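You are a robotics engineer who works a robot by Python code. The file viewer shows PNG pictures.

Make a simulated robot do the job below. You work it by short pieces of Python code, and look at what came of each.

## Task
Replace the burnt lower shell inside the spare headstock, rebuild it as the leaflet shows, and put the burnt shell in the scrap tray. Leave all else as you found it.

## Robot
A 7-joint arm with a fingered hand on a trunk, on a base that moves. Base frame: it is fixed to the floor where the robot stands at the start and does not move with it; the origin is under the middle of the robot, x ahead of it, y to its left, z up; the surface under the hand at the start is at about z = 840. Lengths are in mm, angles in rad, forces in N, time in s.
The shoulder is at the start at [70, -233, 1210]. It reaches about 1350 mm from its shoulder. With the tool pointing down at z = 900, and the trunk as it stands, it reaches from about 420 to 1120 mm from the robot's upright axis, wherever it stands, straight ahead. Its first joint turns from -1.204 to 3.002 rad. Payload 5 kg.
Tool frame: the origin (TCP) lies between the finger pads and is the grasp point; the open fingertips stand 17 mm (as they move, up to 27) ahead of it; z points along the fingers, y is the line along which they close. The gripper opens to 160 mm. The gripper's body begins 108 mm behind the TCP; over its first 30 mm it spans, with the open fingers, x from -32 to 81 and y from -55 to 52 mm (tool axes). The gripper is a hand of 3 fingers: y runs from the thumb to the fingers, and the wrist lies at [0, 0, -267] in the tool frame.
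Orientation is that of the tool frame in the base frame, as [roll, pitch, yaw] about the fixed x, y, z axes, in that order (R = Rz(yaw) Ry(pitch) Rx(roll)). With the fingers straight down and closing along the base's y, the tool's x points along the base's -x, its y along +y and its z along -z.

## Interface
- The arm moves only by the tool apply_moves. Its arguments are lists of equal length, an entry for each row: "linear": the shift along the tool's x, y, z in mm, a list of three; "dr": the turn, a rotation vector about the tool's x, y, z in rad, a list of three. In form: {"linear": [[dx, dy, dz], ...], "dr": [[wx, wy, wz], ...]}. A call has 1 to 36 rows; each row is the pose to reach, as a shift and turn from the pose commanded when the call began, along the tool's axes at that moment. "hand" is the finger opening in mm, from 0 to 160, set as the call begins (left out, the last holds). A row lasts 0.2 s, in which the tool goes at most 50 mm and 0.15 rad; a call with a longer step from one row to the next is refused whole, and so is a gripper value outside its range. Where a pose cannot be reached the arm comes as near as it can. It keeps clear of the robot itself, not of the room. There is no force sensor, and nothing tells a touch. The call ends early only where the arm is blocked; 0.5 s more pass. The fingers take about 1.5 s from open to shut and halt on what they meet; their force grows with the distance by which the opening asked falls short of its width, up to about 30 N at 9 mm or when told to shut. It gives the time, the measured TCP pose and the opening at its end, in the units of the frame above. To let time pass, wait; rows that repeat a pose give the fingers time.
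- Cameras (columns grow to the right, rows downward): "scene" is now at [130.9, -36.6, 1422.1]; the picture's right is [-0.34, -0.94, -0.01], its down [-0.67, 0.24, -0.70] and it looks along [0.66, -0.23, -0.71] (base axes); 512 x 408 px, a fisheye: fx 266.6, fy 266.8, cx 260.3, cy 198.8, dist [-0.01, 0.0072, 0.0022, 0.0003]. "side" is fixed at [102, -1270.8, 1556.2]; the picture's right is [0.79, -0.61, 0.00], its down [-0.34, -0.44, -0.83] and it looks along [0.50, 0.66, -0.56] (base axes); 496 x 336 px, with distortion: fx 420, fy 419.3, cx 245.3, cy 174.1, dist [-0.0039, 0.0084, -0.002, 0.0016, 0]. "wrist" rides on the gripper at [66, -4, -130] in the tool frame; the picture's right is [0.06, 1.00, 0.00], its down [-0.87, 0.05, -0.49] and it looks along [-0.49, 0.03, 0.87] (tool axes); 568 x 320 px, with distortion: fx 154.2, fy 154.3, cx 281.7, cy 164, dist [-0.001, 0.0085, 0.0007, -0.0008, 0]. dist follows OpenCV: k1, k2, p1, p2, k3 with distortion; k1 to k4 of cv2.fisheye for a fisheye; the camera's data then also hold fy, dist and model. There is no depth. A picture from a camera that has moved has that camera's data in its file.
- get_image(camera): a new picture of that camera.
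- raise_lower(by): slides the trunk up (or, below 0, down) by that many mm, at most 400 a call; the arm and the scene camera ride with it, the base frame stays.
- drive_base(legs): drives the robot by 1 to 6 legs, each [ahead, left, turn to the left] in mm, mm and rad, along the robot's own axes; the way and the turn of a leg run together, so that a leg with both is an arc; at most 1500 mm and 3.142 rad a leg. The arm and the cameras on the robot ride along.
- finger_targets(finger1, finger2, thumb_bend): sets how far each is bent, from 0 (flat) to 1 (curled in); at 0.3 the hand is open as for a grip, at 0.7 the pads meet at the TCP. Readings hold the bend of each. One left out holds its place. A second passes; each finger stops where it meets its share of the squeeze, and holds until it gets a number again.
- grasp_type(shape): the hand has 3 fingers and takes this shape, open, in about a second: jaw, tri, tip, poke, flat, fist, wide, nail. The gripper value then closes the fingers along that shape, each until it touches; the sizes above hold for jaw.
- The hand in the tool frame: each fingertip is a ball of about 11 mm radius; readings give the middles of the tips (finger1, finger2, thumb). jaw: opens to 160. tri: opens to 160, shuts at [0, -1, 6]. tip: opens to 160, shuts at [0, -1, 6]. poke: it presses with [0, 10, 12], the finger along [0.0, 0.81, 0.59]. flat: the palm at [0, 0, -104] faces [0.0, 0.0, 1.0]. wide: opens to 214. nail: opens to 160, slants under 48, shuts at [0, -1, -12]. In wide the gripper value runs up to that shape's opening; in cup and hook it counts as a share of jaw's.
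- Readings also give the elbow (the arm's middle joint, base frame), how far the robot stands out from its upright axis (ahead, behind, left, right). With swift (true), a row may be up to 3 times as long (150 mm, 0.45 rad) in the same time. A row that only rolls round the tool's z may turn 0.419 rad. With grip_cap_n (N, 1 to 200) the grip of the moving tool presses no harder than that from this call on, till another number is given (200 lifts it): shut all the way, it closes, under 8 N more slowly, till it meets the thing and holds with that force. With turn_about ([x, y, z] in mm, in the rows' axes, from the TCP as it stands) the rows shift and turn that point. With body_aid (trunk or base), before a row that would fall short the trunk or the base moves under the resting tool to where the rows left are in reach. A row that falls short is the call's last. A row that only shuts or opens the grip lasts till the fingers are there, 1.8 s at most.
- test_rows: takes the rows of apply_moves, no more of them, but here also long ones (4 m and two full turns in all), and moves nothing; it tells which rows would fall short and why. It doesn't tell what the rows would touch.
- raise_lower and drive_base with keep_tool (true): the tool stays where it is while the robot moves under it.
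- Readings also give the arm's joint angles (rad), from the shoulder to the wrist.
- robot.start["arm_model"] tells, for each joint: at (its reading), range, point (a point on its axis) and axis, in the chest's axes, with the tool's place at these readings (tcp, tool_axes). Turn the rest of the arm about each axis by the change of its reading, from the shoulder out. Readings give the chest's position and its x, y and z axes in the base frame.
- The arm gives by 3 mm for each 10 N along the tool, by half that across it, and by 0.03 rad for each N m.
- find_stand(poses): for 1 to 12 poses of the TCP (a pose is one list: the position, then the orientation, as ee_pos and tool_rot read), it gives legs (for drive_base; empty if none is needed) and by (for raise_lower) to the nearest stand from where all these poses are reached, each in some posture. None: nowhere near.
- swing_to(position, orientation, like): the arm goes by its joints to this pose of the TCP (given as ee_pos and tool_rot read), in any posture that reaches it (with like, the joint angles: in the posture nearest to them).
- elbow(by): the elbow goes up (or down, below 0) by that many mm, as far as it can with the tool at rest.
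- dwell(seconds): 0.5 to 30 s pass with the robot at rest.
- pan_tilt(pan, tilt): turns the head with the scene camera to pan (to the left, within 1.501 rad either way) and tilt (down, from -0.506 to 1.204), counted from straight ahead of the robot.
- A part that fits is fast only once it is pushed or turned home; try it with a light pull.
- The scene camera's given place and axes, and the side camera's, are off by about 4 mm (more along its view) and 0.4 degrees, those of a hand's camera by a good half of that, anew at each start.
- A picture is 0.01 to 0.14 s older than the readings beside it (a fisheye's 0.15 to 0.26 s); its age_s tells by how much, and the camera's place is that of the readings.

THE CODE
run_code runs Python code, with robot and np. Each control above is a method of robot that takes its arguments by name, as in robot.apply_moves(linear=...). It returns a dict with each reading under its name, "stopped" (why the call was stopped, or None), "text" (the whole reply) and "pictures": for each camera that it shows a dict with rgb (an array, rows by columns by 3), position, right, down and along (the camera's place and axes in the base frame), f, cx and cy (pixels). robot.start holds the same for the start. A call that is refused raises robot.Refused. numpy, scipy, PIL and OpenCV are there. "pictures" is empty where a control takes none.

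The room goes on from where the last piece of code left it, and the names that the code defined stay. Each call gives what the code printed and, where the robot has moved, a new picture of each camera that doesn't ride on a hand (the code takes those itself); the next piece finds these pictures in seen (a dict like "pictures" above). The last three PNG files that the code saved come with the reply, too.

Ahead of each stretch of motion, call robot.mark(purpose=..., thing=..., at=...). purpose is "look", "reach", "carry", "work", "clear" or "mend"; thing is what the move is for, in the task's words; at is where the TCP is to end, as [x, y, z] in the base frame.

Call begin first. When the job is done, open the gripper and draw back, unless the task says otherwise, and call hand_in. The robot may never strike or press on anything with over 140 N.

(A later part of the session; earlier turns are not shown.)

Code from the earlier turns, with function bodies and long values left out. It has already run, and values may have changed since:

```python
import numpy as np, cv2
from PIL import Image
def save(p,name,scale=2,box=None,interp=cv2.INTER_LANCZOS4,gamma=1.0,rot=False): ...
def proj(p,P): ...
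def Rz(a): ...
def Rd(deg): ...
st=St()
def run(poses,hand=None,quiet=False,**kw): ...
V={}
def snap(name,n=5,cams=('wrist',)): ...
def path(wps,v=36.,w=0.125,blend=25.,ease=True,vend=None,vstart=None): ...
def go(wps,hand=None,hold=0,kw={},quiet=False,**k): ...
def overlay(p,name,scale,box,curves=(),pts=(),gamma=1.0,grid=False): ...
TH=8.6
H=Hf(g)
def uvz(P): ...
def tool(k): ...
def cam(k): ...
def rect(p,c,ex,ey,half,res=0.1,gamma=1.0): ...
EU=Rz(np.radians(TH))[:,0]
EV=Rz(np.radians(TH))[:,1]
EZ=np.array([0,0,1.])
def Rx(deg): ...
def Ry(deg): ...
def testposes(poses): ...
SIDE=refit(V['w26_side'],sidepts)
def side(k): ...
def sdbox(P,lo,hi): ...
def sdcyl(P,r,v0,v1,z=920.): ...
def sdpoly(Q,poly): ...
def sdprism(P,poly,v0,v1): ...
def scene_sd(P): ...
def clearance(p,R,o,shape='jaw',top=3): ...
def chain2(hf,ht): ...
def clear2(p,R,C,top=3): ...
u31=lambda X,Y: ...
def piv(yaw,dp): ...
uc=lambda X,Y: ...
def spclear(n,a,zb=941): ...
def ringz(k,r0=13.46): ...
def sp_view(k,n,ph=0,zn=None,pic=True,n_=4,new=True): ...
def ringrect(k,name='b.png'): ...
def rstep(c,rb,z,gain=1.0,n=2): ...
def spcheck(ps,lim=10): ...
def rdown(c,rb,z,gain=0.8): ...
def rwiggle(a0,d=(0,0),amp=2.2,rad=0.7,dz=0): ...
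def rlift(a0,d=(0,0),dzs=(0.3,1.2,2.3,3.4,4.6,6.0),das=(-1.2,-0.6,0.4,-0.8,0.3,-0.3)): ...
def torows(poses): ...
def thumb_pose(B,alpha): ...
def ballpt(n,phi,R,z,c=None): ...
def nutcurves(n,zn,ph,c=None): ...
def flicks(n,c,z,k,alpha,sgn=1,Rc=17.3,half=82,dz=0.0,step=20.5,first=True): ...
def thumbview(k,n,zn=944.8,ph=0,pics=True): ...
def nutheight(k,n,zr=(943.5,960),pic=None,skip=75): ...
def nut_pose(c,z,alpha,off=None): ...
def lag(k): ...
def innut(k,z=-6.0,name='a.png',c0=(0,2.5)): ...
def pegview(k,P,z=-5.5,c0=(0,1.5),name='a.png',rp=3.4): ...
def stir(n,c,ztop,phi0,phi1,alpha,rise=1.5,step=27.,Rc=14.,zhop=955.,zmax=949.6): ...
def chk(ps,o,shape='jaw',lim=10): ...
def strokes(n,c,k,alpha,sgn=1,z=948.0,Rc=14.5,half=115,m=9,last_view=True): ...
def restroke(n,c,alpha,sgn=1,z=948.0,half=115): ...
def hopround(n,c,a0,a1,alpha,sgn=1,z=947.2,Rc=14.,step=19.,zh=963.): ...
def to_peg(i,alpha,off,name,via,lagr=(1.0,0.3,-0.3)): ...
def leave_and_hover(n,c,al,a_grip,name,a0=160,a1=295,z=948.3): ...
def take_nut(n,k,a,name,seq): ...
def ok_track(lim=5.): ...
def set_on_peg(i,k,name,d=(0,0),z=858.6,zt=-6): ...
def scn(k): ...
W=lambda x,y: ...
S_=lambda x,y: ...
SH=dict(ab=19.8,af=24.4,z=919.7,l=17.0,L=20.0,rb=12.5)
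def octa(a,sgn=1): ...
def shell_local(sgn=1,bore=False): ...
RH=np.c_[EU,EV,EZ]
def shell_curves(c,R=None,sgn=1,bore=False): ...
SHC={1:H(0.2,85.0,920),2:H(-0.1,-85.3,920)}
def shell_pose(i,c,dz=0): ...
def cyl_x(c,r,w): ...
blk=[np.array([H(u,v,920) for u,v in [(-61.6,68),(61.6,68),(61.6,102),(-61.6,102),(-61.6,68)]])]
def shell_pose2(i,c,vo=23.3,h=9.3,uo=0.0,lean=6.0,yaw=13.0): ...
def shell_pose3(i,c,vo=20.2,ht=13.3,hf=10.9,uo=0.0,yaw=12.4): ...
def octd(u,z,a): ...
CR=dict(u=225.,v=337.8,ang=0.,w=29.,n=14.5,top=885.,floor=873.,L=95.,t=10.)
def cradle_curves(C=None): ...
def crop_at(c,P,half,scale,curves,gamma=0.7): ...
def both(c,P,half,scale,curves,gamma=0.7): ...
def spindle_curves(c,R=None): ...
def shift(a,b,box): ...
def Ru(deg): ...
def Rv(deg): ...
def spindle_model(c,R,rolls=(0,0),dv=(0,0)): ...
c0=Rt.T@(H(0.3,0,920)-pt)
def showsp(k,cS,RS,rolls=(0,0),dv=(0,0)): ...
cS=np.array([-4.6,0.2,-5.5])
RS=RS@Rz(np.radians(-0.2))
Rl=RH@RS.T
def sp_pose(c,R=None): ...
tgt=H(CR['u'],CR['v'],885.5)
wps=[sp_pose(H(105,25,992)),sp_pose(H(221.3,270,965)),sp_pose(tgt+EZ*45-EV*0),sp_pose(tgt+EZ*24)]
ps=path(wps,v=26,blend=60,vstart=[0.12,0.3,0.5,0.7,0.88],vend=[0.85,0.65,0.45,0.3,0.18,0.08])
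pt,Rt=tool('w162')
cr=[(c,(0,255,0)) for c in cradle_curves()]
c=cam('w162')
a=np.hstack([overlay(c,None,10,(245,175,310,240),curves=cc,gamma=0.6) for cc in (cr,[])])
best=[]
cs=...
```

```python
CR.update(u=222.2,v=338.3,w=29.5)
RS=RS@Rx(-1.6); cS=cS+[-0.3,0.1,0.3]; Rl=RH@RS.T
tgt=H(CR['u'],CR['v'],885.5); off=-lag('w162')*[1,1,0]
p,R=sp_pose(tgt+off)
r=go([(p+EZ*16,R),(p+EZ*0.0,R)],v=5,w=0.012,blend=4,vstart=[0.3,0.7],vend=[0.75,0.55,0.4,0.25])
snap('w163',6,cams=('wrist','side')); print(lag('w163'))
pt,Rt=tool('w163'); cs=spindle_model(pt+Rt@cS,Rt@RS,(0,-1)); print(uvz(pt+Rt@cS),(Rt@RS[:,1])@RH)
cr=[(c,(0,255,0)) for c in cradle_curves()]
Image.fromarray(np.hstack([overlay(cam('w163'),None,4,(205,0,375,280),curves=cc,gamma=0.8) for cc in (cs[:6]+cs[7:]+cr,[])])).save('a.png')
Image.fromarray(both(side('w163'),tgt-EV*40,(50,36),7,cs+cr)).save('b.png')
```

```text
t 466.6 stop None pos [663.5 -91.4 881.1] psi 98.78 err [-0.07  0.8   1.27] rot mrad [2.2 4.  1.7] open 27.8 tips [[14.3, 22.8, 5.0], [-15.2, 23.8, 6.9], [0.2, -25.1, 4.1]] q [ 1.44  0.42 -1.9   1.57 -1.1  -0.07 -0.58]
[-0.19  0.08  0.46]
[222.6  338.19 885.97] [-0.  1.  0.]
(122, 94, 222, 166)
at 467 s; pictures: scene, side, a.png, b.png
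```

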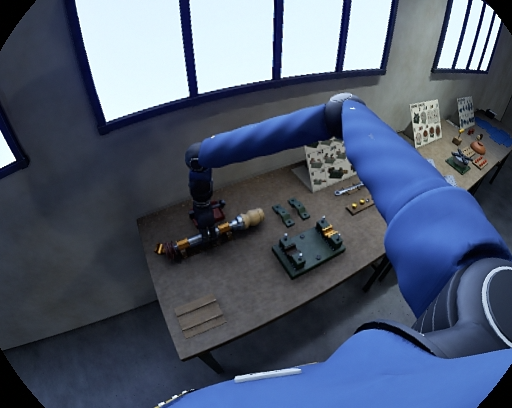

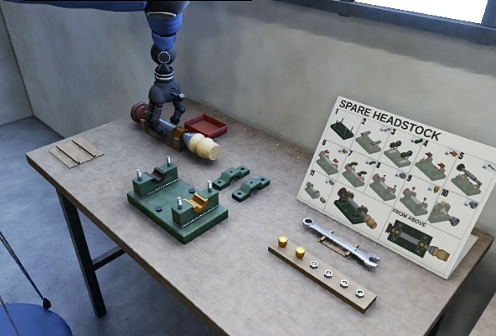

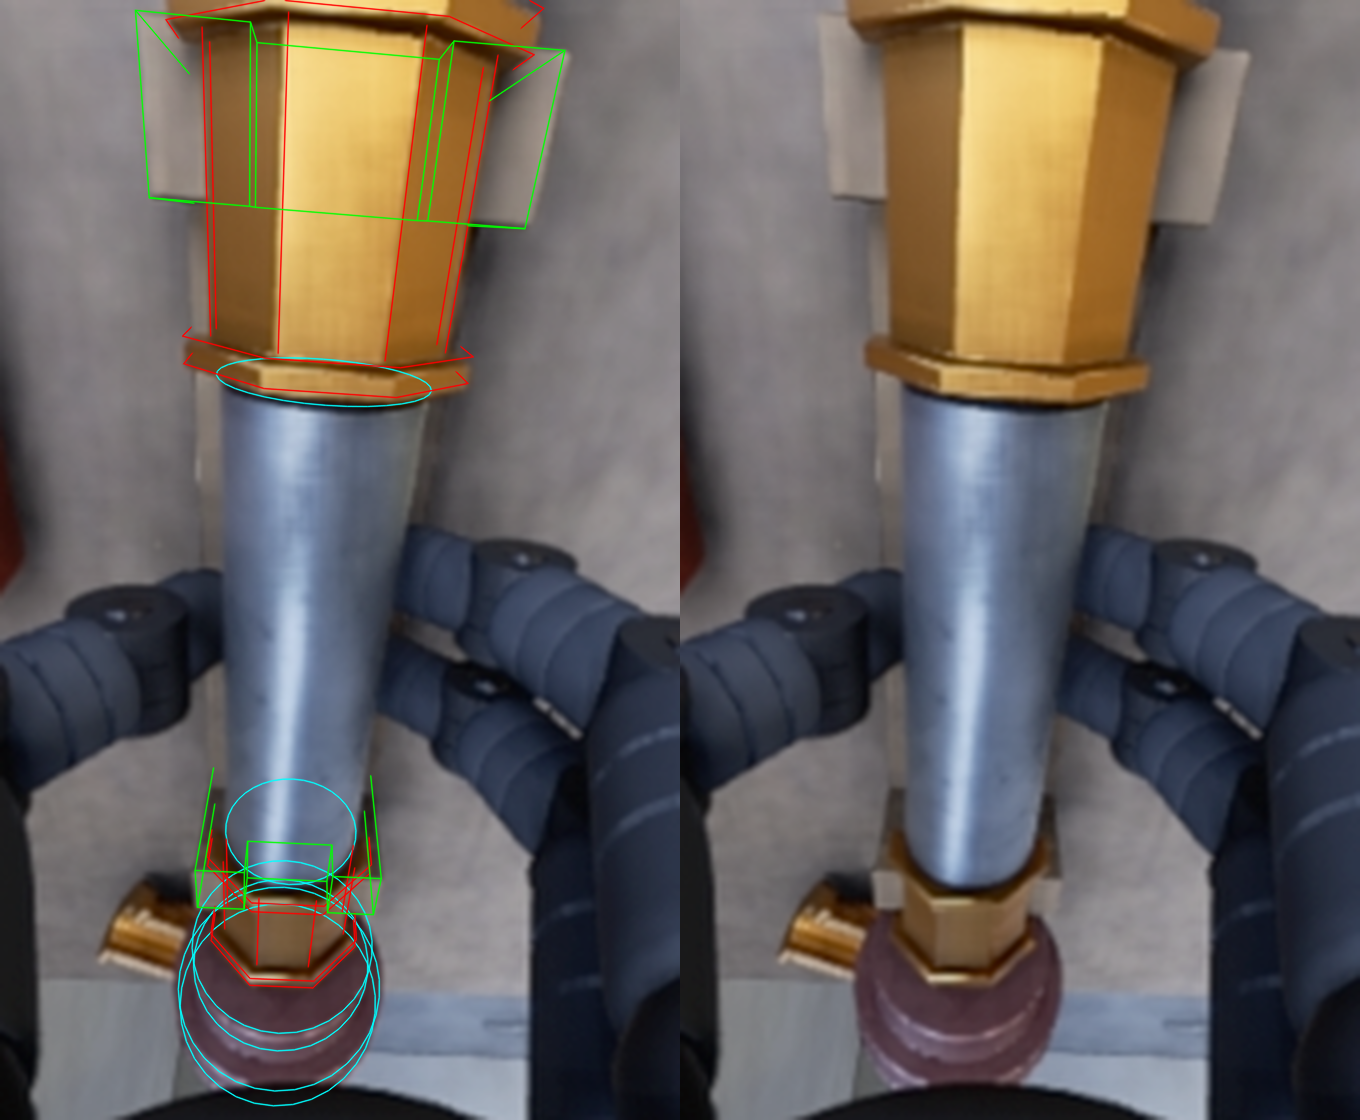

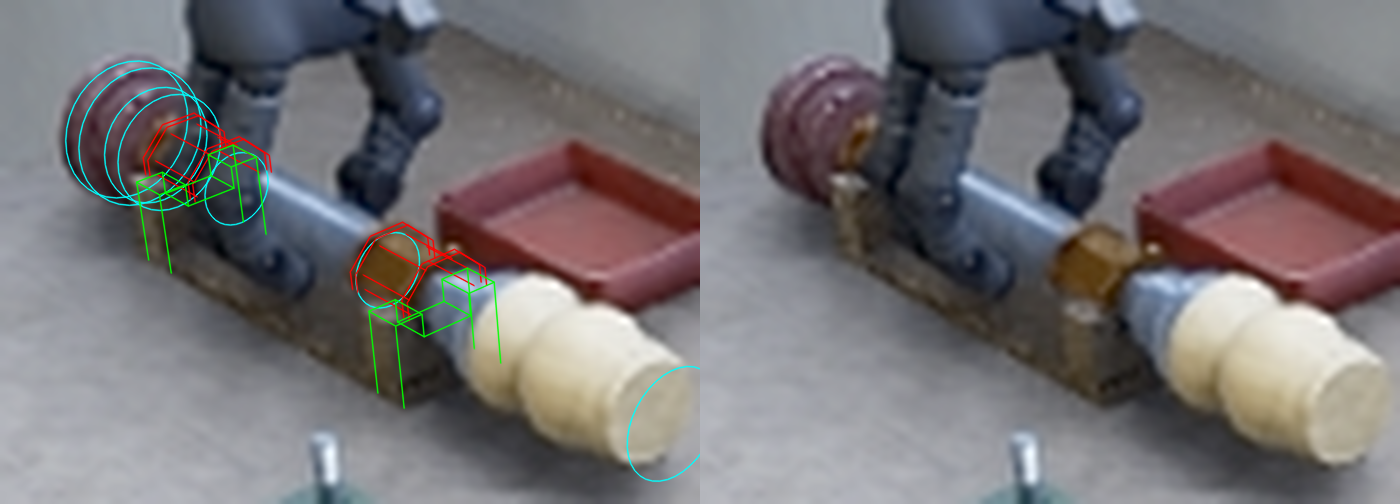

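```python
p0=st.p.copy()
r=run([(p0-EZ*d,st.R) for d in (1.2,2.4,3)])
snap('w164',6,cams=('wrist','side')); print(lag('w164'))
pt,Rt=tool('w164'); print(uvz(pt+Rt@cS),(Rt@RS[:,1])@RH)
Image.fromarray(np.hstack([overlay(cam(k),None,4,(205,0,375,280),gamma=0.8) for k in ('w163','w164')])).save('a.png')
for nm,box,v in (('pulley',(129,100,147,122),140),('wood',(192,135,222,162),-240)):
    d=proj(SIDE,H(222,338+v,886))[0]-proj(SIDE,H(222,338+v,885))[0]
    s,cc=shift(V['w163_side'],V['w164_side'],box); print(nm,s,cc,'dz',round(s@d/(d@d),1))
```

```text
t 467.4 stop None pos [663.6 -91.2 880.7] psi 98.78 err [0.03 1.   3.87] rot mrad [2.2 4.  1.7] open 27.8 tips [[14.3, 22.8, 5.0], [-15.2, 23.8, 6.9], [0.2, -25.1, 4.1]] q [ 1.44  0.42 -1.9   1.57 -1.1  -0.07 -0.58]
[-0.13  0.2   2.52]
[222.67 338.31 885.03] [-0.  1.  0.]
pulley [ 0.03 -0.05] 0.998 dz 0.2
wood [0.07 0.16] 0.999 dz -0.6
at 467 s; pictures: scene, side, a.png
```

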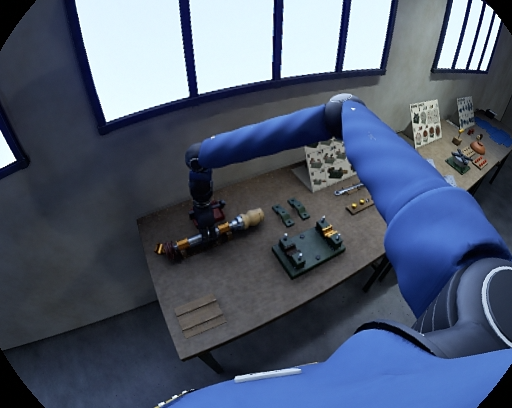

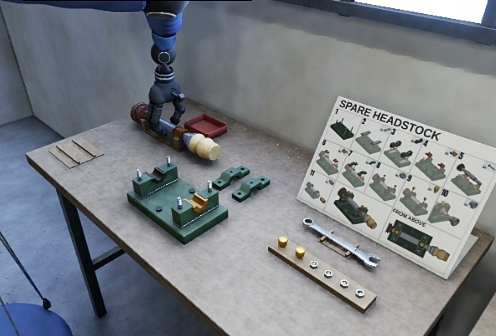

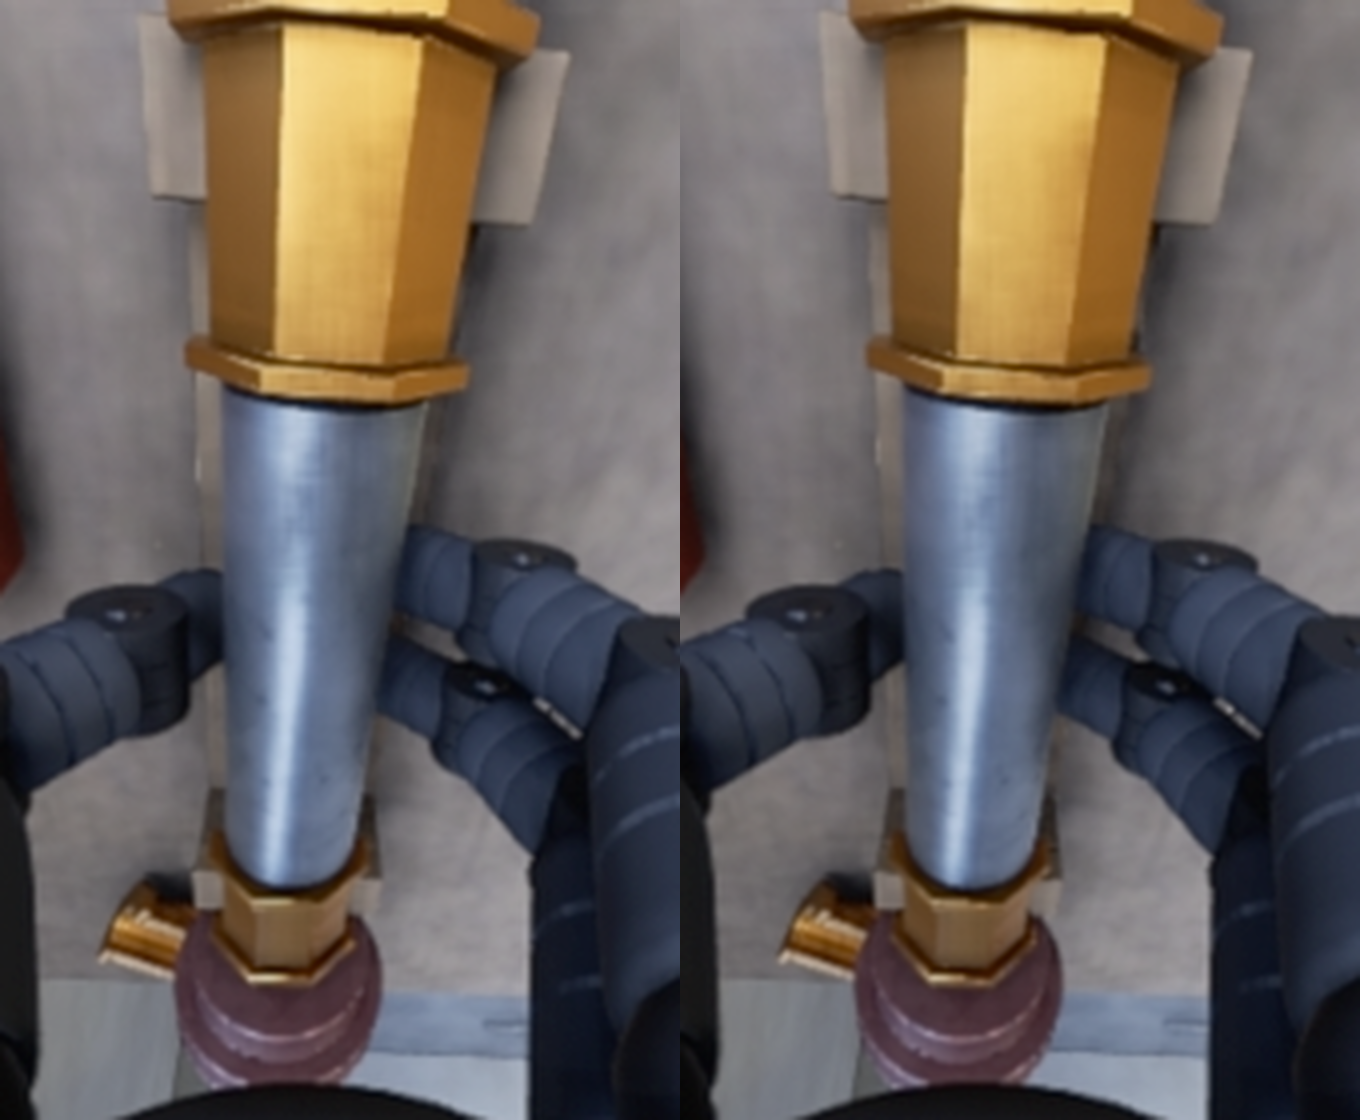

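```python
spindle_rest=(st.p.copy(),st.R.copy()); pt,Rt=tool('w164'); SPREST=H(CR['u'],CR['v'],885.5)
LS=np.array([7.5,0.0,5.4-9.6])   # middle of a lower shell's split plane, in the tool frame
def lower_pose(c,alpha): R=Rd(TH+alpha); return np.asarray(c)-R@LS,R
pg,Rg=lower_pose(SHC[1],0)
robot.mark(purpose="clear",thing="spindle",at=list(st.p+EZ*60))
r=run([(st.p+EZ*1.0,st.R)],hand=60)
print(r['fingertips'])
robot.mark(purpose="reach",thing="burnt lower shell",at=list(pg))
p0=st.p.copy()
wps=[(p0+EZ*68,Rd(TH+88)),(H(60,140,992),Rd(TH+8)),(pg+EZ*62,Rg),(pg+EZ*24,Rg)]
ps=path(wps,v=38,w=0.135,blend=35,vstart=[0.2,0.45,0.75],vend=[0.7,0.4,0.18]); print(len(ps))
r=run(ps)
snap('w165',6,cams=('wrist','side')); print(lag('w165'))
overlay(cam('w165'),'a.png',6,(190,110,380,250),curves=shell_curves(SHC[1],sgn=-1,bore=True)+[(b,(0,255,255)) for b in blk],gamma=0.7)
save(V['w165'],'b.png',2)
save(V['w165_side'],'c.png',5,box=(110,85,260,225))
```

```text
t 468.7 stop None pos [664.9 -93.3 877.6] psi 98.73 err [ 1.33 -1.1  -0.23] rot mrad [5.8 6.6 0.9] open 58.6 tips [[15.3, 39.7, 5.2], [-14.4, 40.9, 7.6], [0.0, -42.2, 4.3]] q [ 1.43  0.42 -1.9   1.56 -1.09 -0.07 -0.59]
[[15.3, 39.7, 5.2], [-14.4, 40.9, 7.6], [0.0, -42.2, 4.3]]
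19
t 473.7 stop None pos [ 488.1 -369.3  940.1] psi 8.57 err [0.86 0.69 0.3 ] rot mrad [2.4 1.4 1.6] open 58.8 tips [[15.3, 39.7, 5.2], [-14.4, 40.9, 7.6], [0.0, -42.2, 4.3]] q [ 1.55  0.96 -1.99  2.09 -1.19 -0.23  0.94]
[ 0.64  0.28 -0.01]
at 474 s; pictures: scene, side, a.png, b.png, c.png
```

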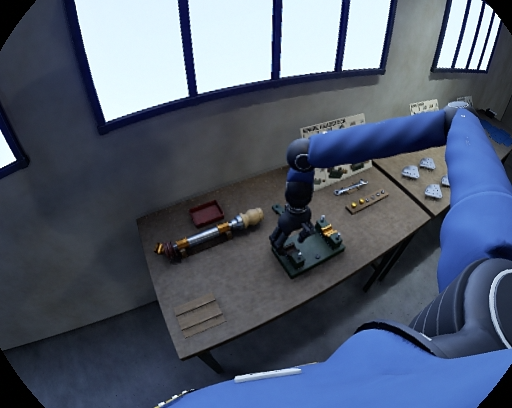

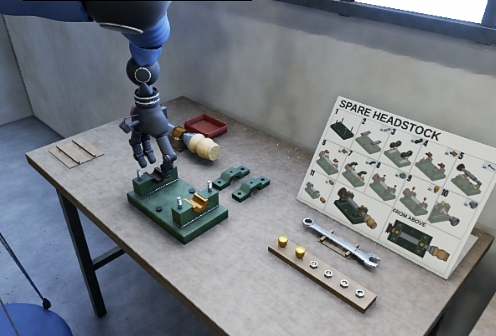

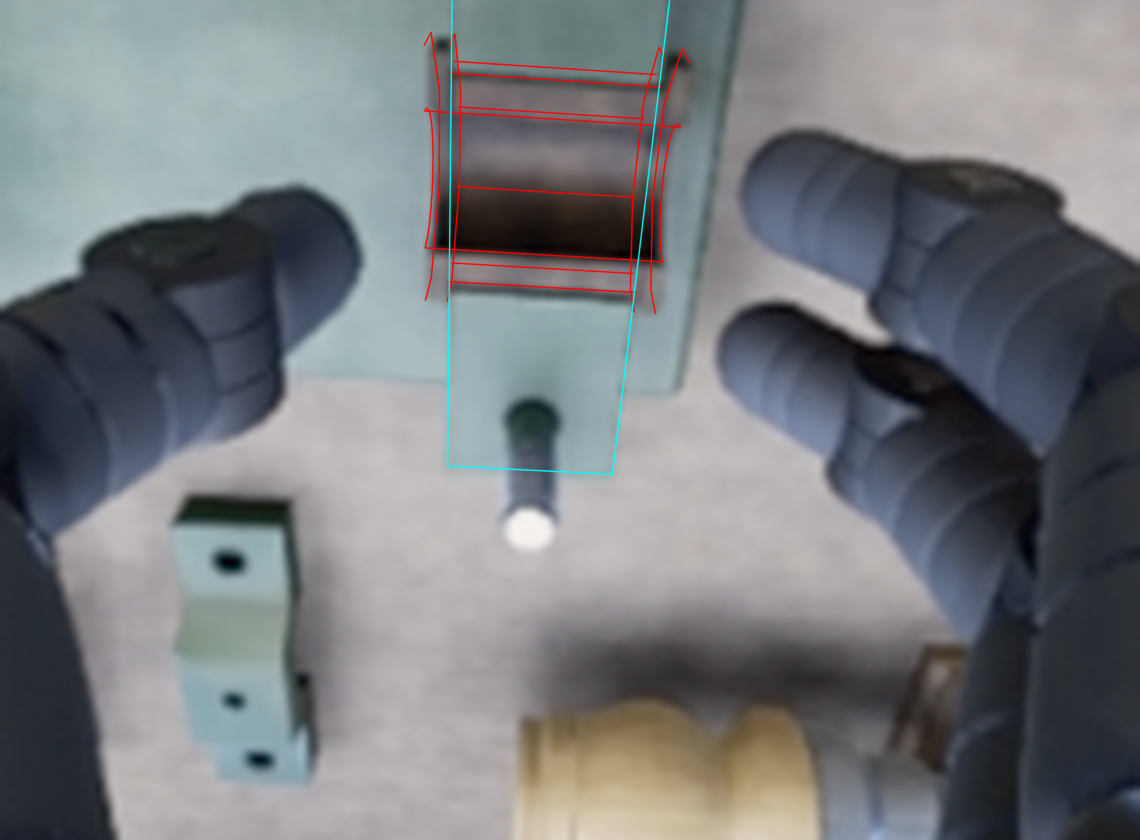

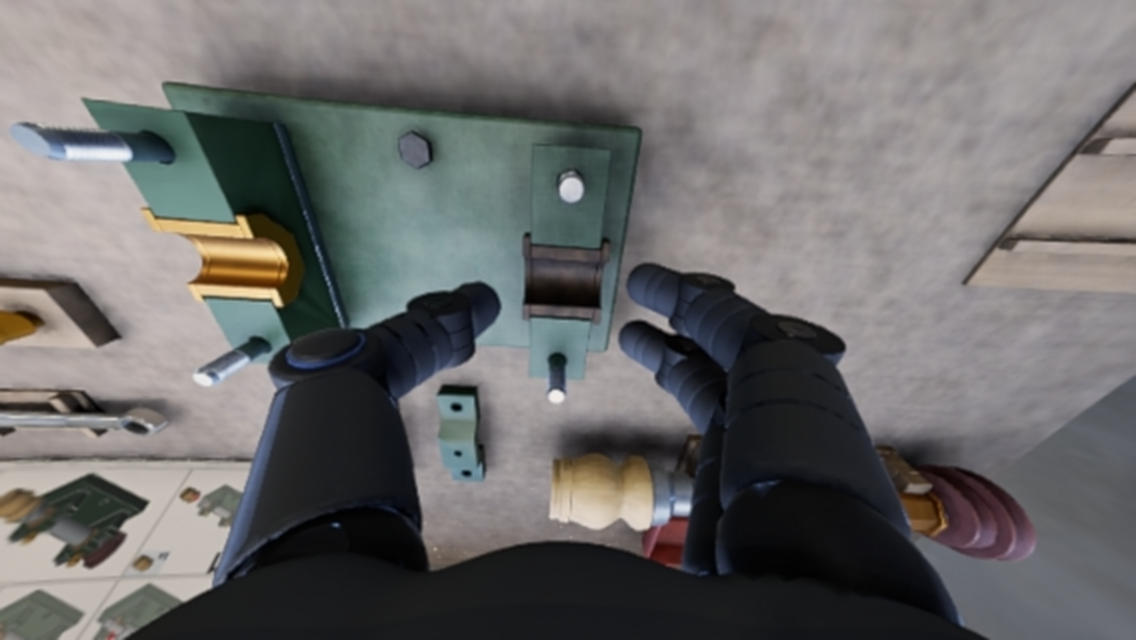

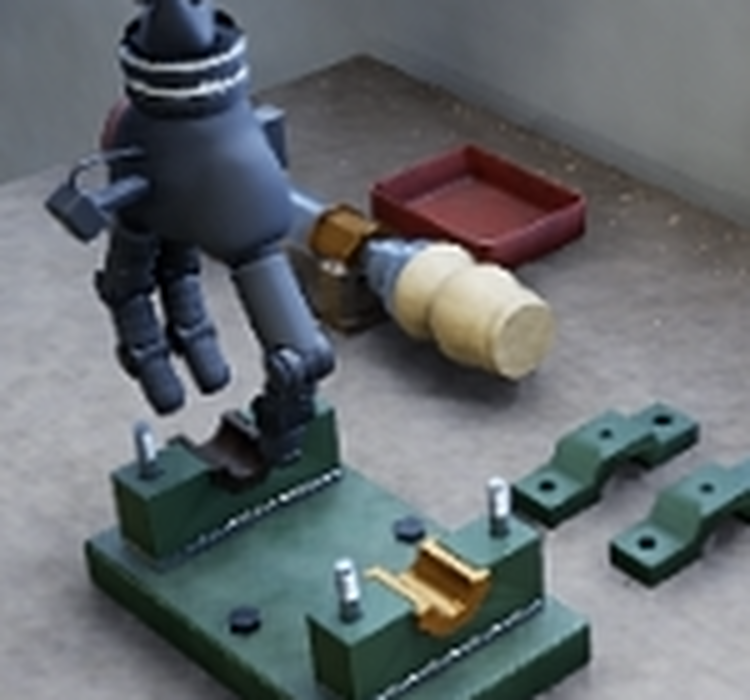

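```python
def gridrect(c,ctr,ex,ey,half,res=0.08,step=5,gamma=0.7,marks=()):
    im=np.ascontiguousarray(rect(c,ctr,ex,ey,half,res=res,gamma=gamma)); hx,hy=(half,half) if np.isscalar(half) else half
    for x in np.arange(-(hx//step)*step,hx+1e-6,step):
        for y in np.arange(-(hy//step)*step,hy+1e-6,step):
            cv2.circle(im,(int(round((x+hx)/res)),int(round((hy-y)/res))),2 if (x==0 or y==0) else 1,(0,255,255) if (x==0 or y==0) else (255,255,255),-1)
    for m in marks:
        m=np.asarray(m); cv2.polylines(im,[np.round(np.c_[(m[:,0]+hx)/res,(hy-m[:,1])/res]*16).astype(np.int32)],False,(255,0,0),1,cv2.LINE_AA,4)
    return im
def splitmarks():
    a=[(12.5,-21.4),(23.2,-21.4),(23.2,-17.4),(19,-17.4),(19,17.4),(23.2,17.4),(23.2,21.4),(12.5,21.4),(12.5,-21.4)]
    return [np.array(a),np.array(a)*[-1,1]]
Image.fromarray(np.hstack([gridrect(cam('w165'),SHC[1],EU,EV,(58,30),res=0.1,marks=splitmarks())])).save('a.png')
Image.fromarray(np.hstack([gridrect(cam('w165'),SHC[2],EU,EV,(58,30),res=0.1,marks=splitmarks())])).save('b.png')
```

```text
at 474 s; pictures: a.png, b.png
```

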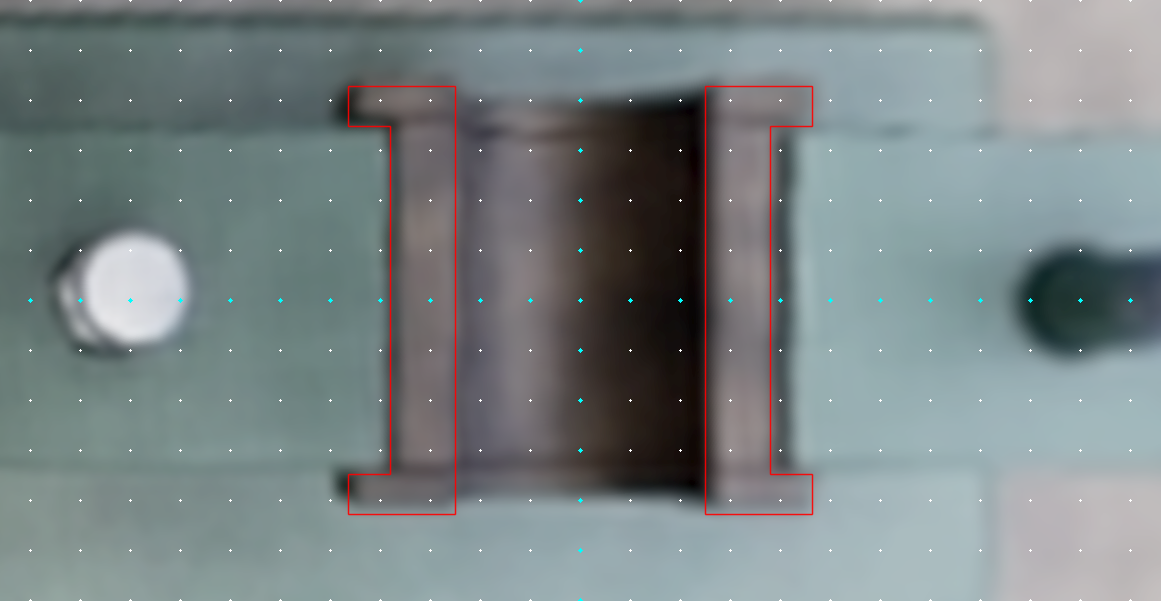

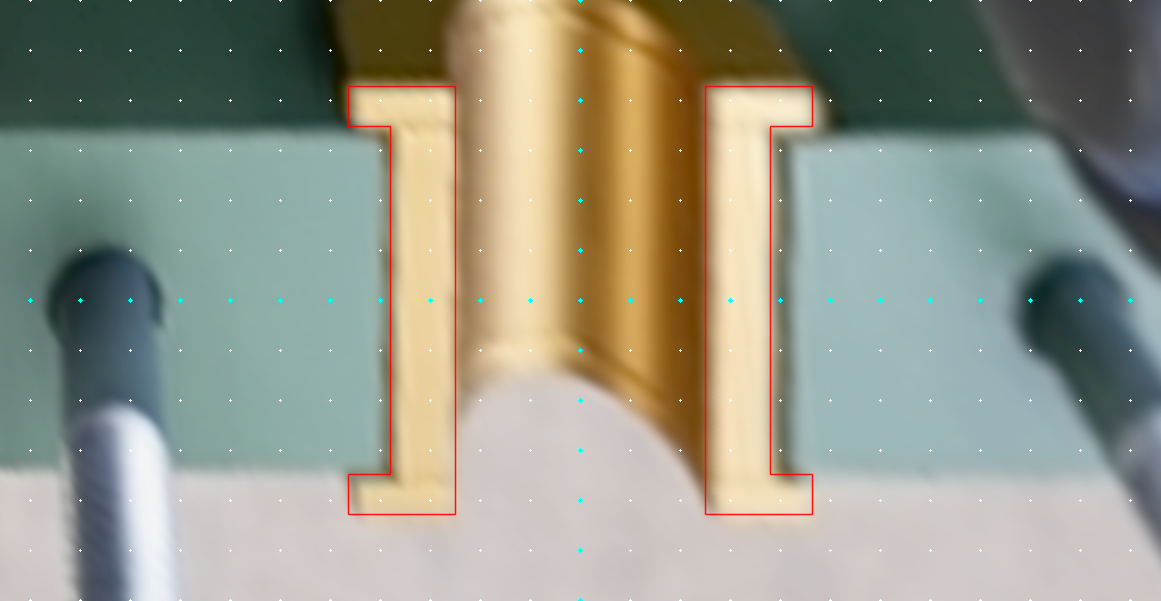

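```python
SHC[1]=SHC[1]+EU*0.6; SHC[2]=SHC[2]+EU*0.6
pg,Rg=lower_pose(SHC[1]-lag('w165')*[0.7,0.7,0],0)
r=go([(pg,Rg)],v=9,quiet=True)
r=run([(pg,Rg)],hand=20,grip_cap_n=15)
lowergrip=(pg.copy(),Rg.copy())
snap('w166',6,cams=('wrist',)); print(lag('w166'))
pt,Rt=tool('w166'); print([ (uvz(pt+Rt@t)-uvz(SHC[1])).round(1) for t in V['w166']['tips']])
overlay(cam('w166'),'a.png',6,(190,100,380,250),curves=shell_curves(SHC[1],sgn=-1,bore=True)+[(b,(0,255,255)) for b in blk],gamma=0.7)
```

```text
t 476.4 stop None pos [ 488.4 -369.   914.6] psi 8.57 err [ 1.02  1.1  -1.2 ] rot mrad [2.4 1.4 1.6] open 38.2 tips [[15.3, 28.6, 6.0], [-15.1, 29.6, 5.5], [0.0, -30.5, 5.6]] q [ 1.51  0.95 -2.    2.06 -1.16 -0.26  0.92]
[ 0.69  0.79 -0.96]
[array([ -7.5,  29.1, -11.1]), array([ 22.9,  30.2, -10.6]), array([  7.9, -29.9, -10.8])]
at 476 s; pictures: scene, side, a.png
```

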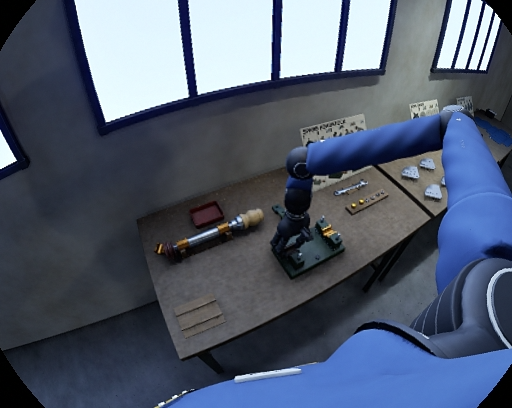

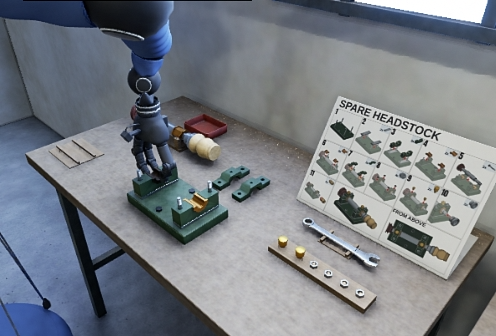

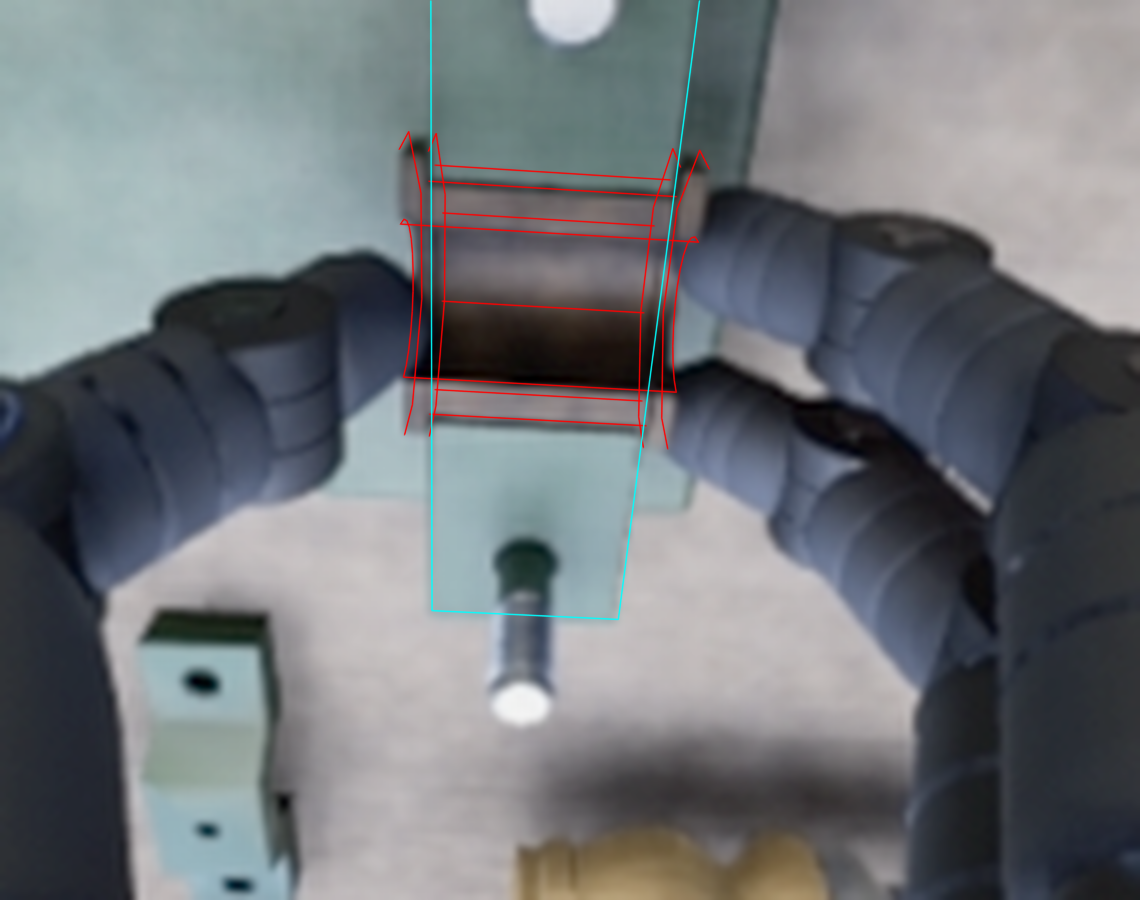

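```python
robot.mark(purpose="carry",thing="burnt lower shell",at=list(H(115,290,860)))
p0=st.p.copy()
r=go([(p0+EZ*30,st.R)],v=7,vstart=[0.2,0.4,0.7])
snap('w167',6,cams=('wrist','side')); print(lag('w167'))
pt6,Rt6=tool('w166'); cL=Rt6.T@(SHC[1]-pt6); RL=Rt6.T@RH; print(cL)
pt,Rt=tool('w167')
overlay(cam('w167'),'a.png',6,(190,100,380,250),curves=shell_curves(pt+Rt@cL,Rt@RL,sgn=-1,bore=True)+[(b,(0,255,255)) for b in blk],gamma=0.7)
save(V['w167_side'],'c.png',8,box=(115,130,215,215))
```

```text
t 478.6 stop None pos [ 486.9 -370.1  946. ] psi 8.69 err [-0.48  0.    0.2 ] rot mrad [2.4 1.4 3.6] open 38.1 tips [[15.3, 28.6, 6.0], [-15.1, 29.6, 5.5], [0.0, -30.5, 5.6]] q [ 1.55  0.96 -1.98  2.1  -1.2  -0.23  0.94]
[ 0.1   0.05 -0.57]
[ 7.84 -0.52 -5.15]
at 479 s; pictures: scene, side, a.png, c.png
```

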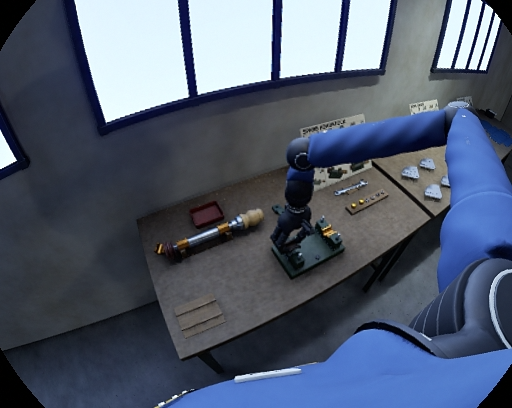

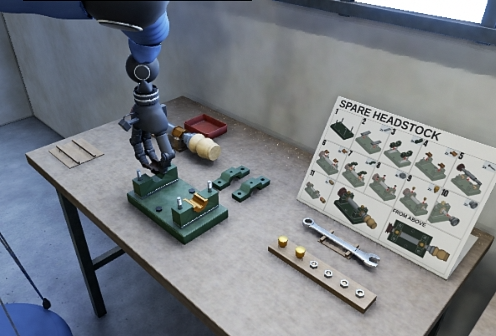

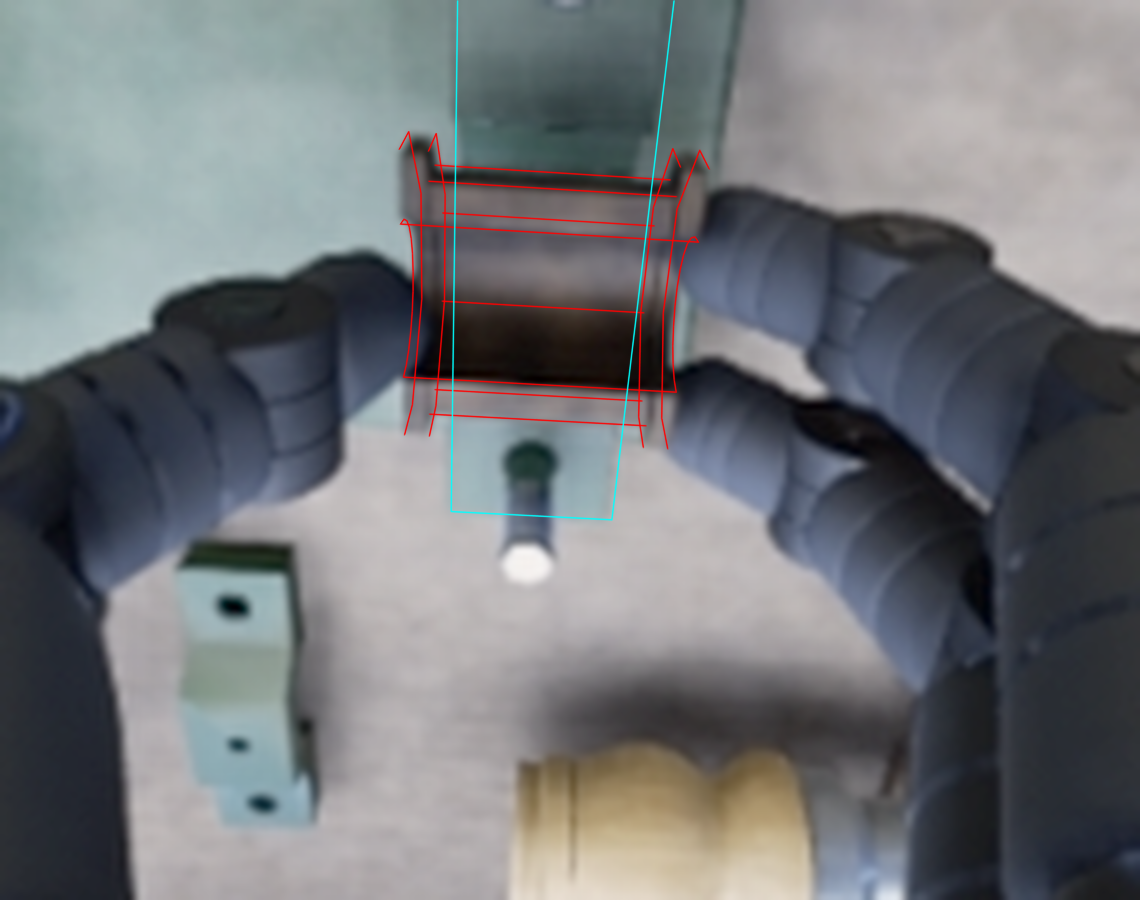

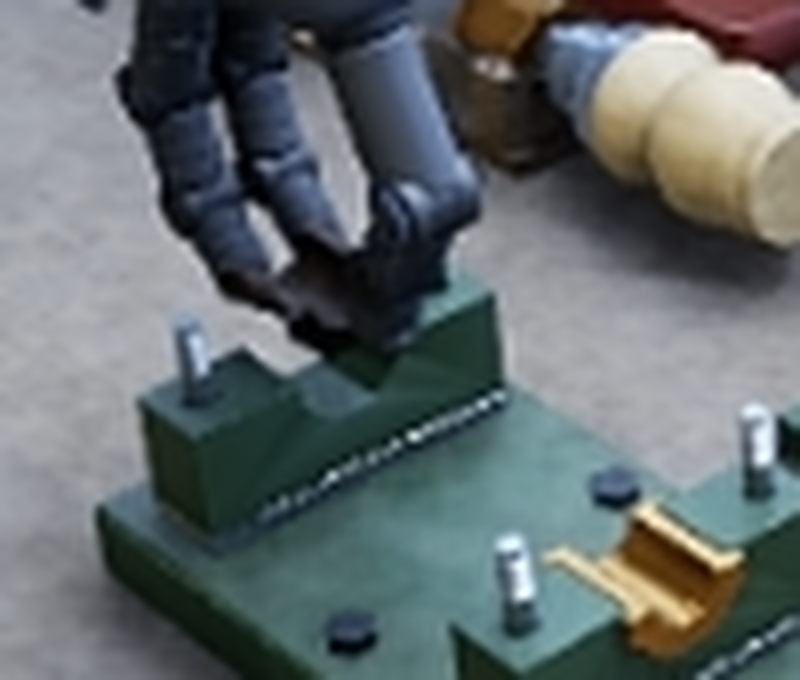

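```python
Rp=Rd(TH+22); cpark=H(105,220,865.0); pp=cpark-Rp@cL
robot.mark(purpose="carry",thing="burnt lower shell",at=list(pp))
p0=st.p.copy()
wps=[(p0+EZ*34+EV*10,Rd(TH+2)),(H(70,185,965),Rd(TH+14)),(pp+EZ*45,Rp),(pp,Rp)]
ps=path(wps,v=30,blend=30,vstart=[0.3,0.6],vend=[0.7,0.45,0.28,0.15,0.06]); print(len(ps))
r=run(ps)
snap('w168',4,cams=('wrist','scene')); print(lag('w168'))
pt,Rt=tool('w168'); print(uvz(pt+Rt@cL))
overlay(cam('w168'),'a.png',5,(190,100,380,250),curves=shell_curves(pt+Rt@cL,Rt@RL,sgn=-1,bore=True),gamma=0.7)
```

```text
14
t 481.7 stop None pos [ 569.9 -217.2  860.8] psi 30.63 err [-0.15  0.49  0.95] rot mrad [-1.5  3.7  2.6] open 38.1 tips [[15.3, 28.6, 6.0], [-15.1, 29.6, 5.5], [0.0, -30.5, 5.6]] q [ 1.45  0.6  -2.    1.82 -1.11 -0.22  0.65]
[-0.1  -0.08  0.15]
[104.92 219.92 865.18]
at 482 s; pictures: scene, side, a.png
```

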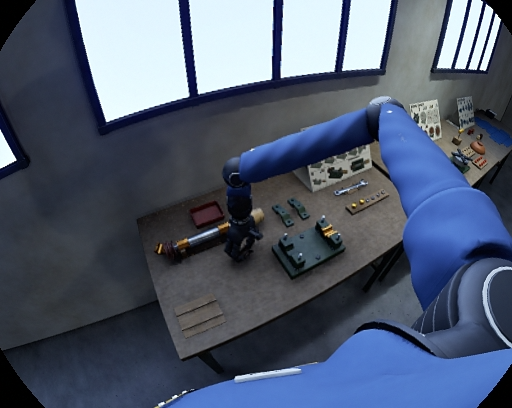

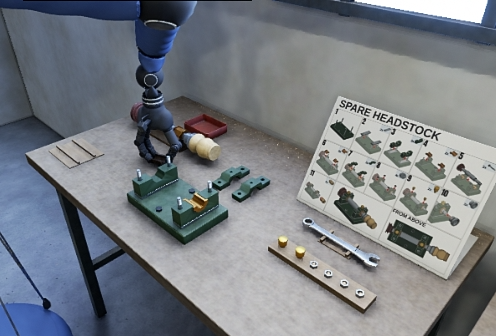

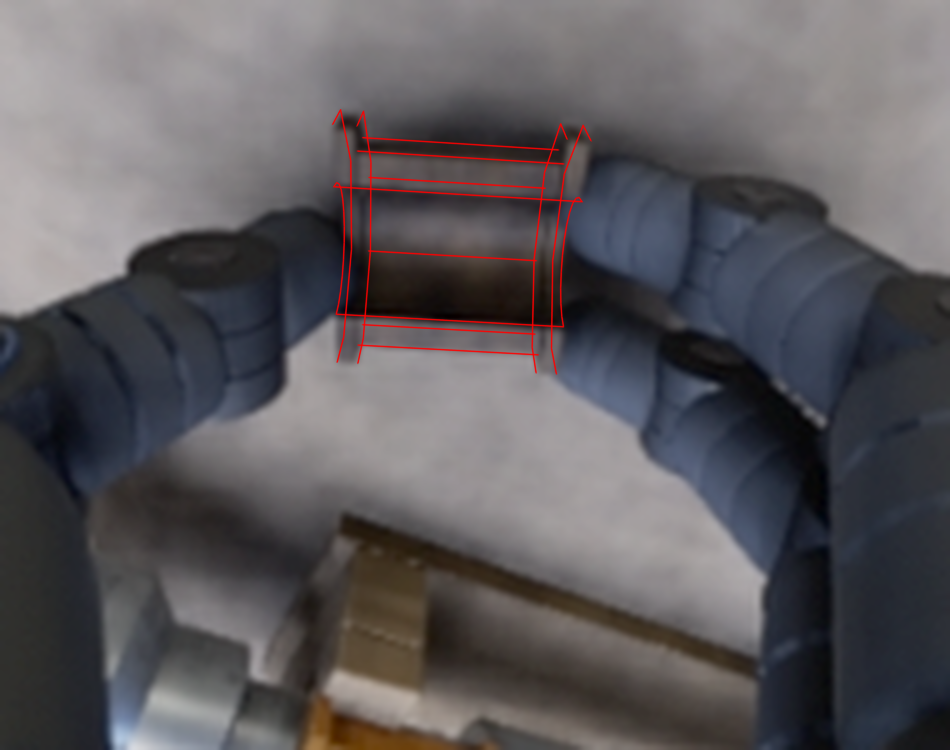

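```python
NS=H(274,521,863.6)
def rotaz(a): return RH@Rz(np.radians(a))   # shell's axis (local y) has azimuth a+90
Rn=rotaz(66)
ex,ey=Rn[:,0],Rn[:,1]
ims=[gridrect(c,NS,ex,ey,(40,40),res=0.16,marks=splitmarks(),gamma=0.8) for c in (cam('w162'),cam('w164'),scn('w155'),side('w141'))]
Image.fromarray(np.vstack([np.hstack(ims[:2]),np.hstack(ims[2:])])).save('a.png')
save(V['w168'],'b.png',2)
```

```text
at 482 s; pictures: a.png, b.png
```

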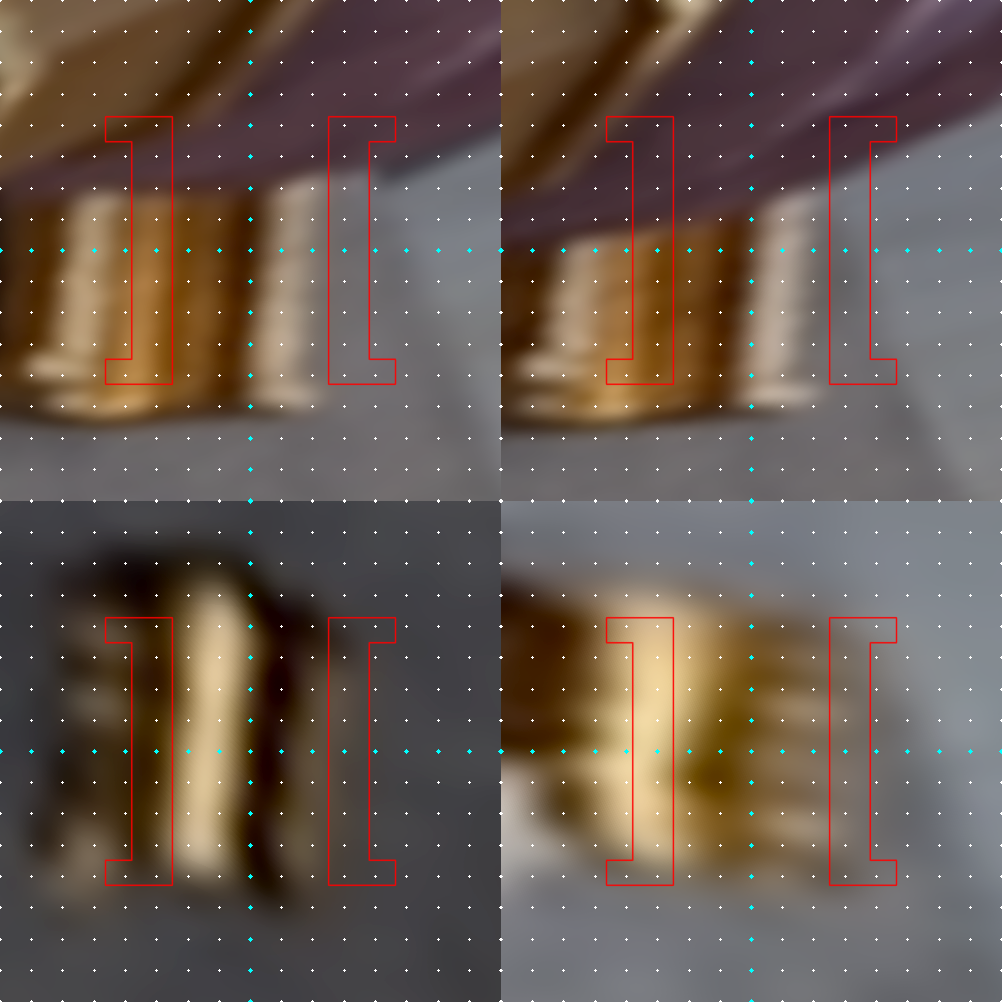

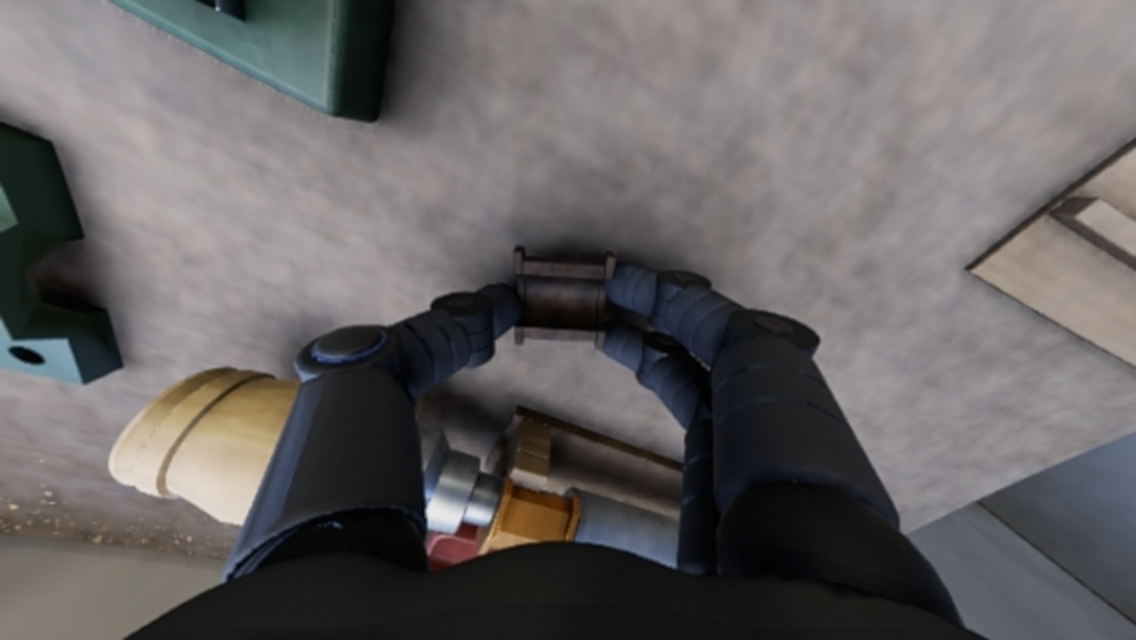

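```python
NS=H(273.1,510.4,863.6); AN=62
robot.mark(purpose="clear",thing="burnt lower shell",at=list(st.p+EZ*50))
r=run([(st.p-EZ*0.6,st.R)],hand=58)
burnt_pose=(st.p.copy(),st.R.copy())
snap('w169',3)
pg,Rg=lower_pose(NS,AN)
robot.mark(purpose="reach",thing="new lower shell",at=list(pg))
p0=st.p.copy()
wps=[(p0+EZ*62,Rd(TH+24)),(H(190,390,965),Rd(TH+45)),(pg+EZ*100,Rg),(pg+EZ*27,Rg)]
ps=path(wps,v=38,blend=40,vstart=[0.25,0.6]); print(len(ps))
r=run(ps)
snap('w170',6,cams=('wrist','scene')); print(lag('w170'))
Rn=rotaz(AN)
Image.fromarray(gridrect(cam('w170'),NS,Rn[:,0],Rn[:,1],(40,35),res=0.1,marks=splitmarks(),gamma=0.8)).save('a.png')
save(V['w170'],'b.png',2)
```

```text
t 483.2 stop None pos [ 569.7 -216.2  859.8] psi 30.63 err [-0.35  1.49  0.55] rot mrad [-1.5  3.7  2.6] open 58.6 tips [[15.7, 38.7, 5.5], [-14.8, 41.8, 6.0], [0.0, -41.1, 4.9]] q [ 1.45  0.6  -2.    1.82 -1.11 -0.22  0.65]
15
t 486.8 stop None pos [688.5  97.6 886.4] psi 70.39 err [-1.01  0.63  0.  ] rot mrad [ 1.1  0.2 -1.5] open 57.7 tips [[15.7, 38.7, 5.5], [-14.9, 40.0, 5.6], [0.0, -41.1, 4.9]] q [ 1.5   0.01 -2.    1.28 -1.13  0.05  0.07]
[-0.78  0.72  0.08]
at 487 s; pictures: scene, side, a.png, b.png
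```

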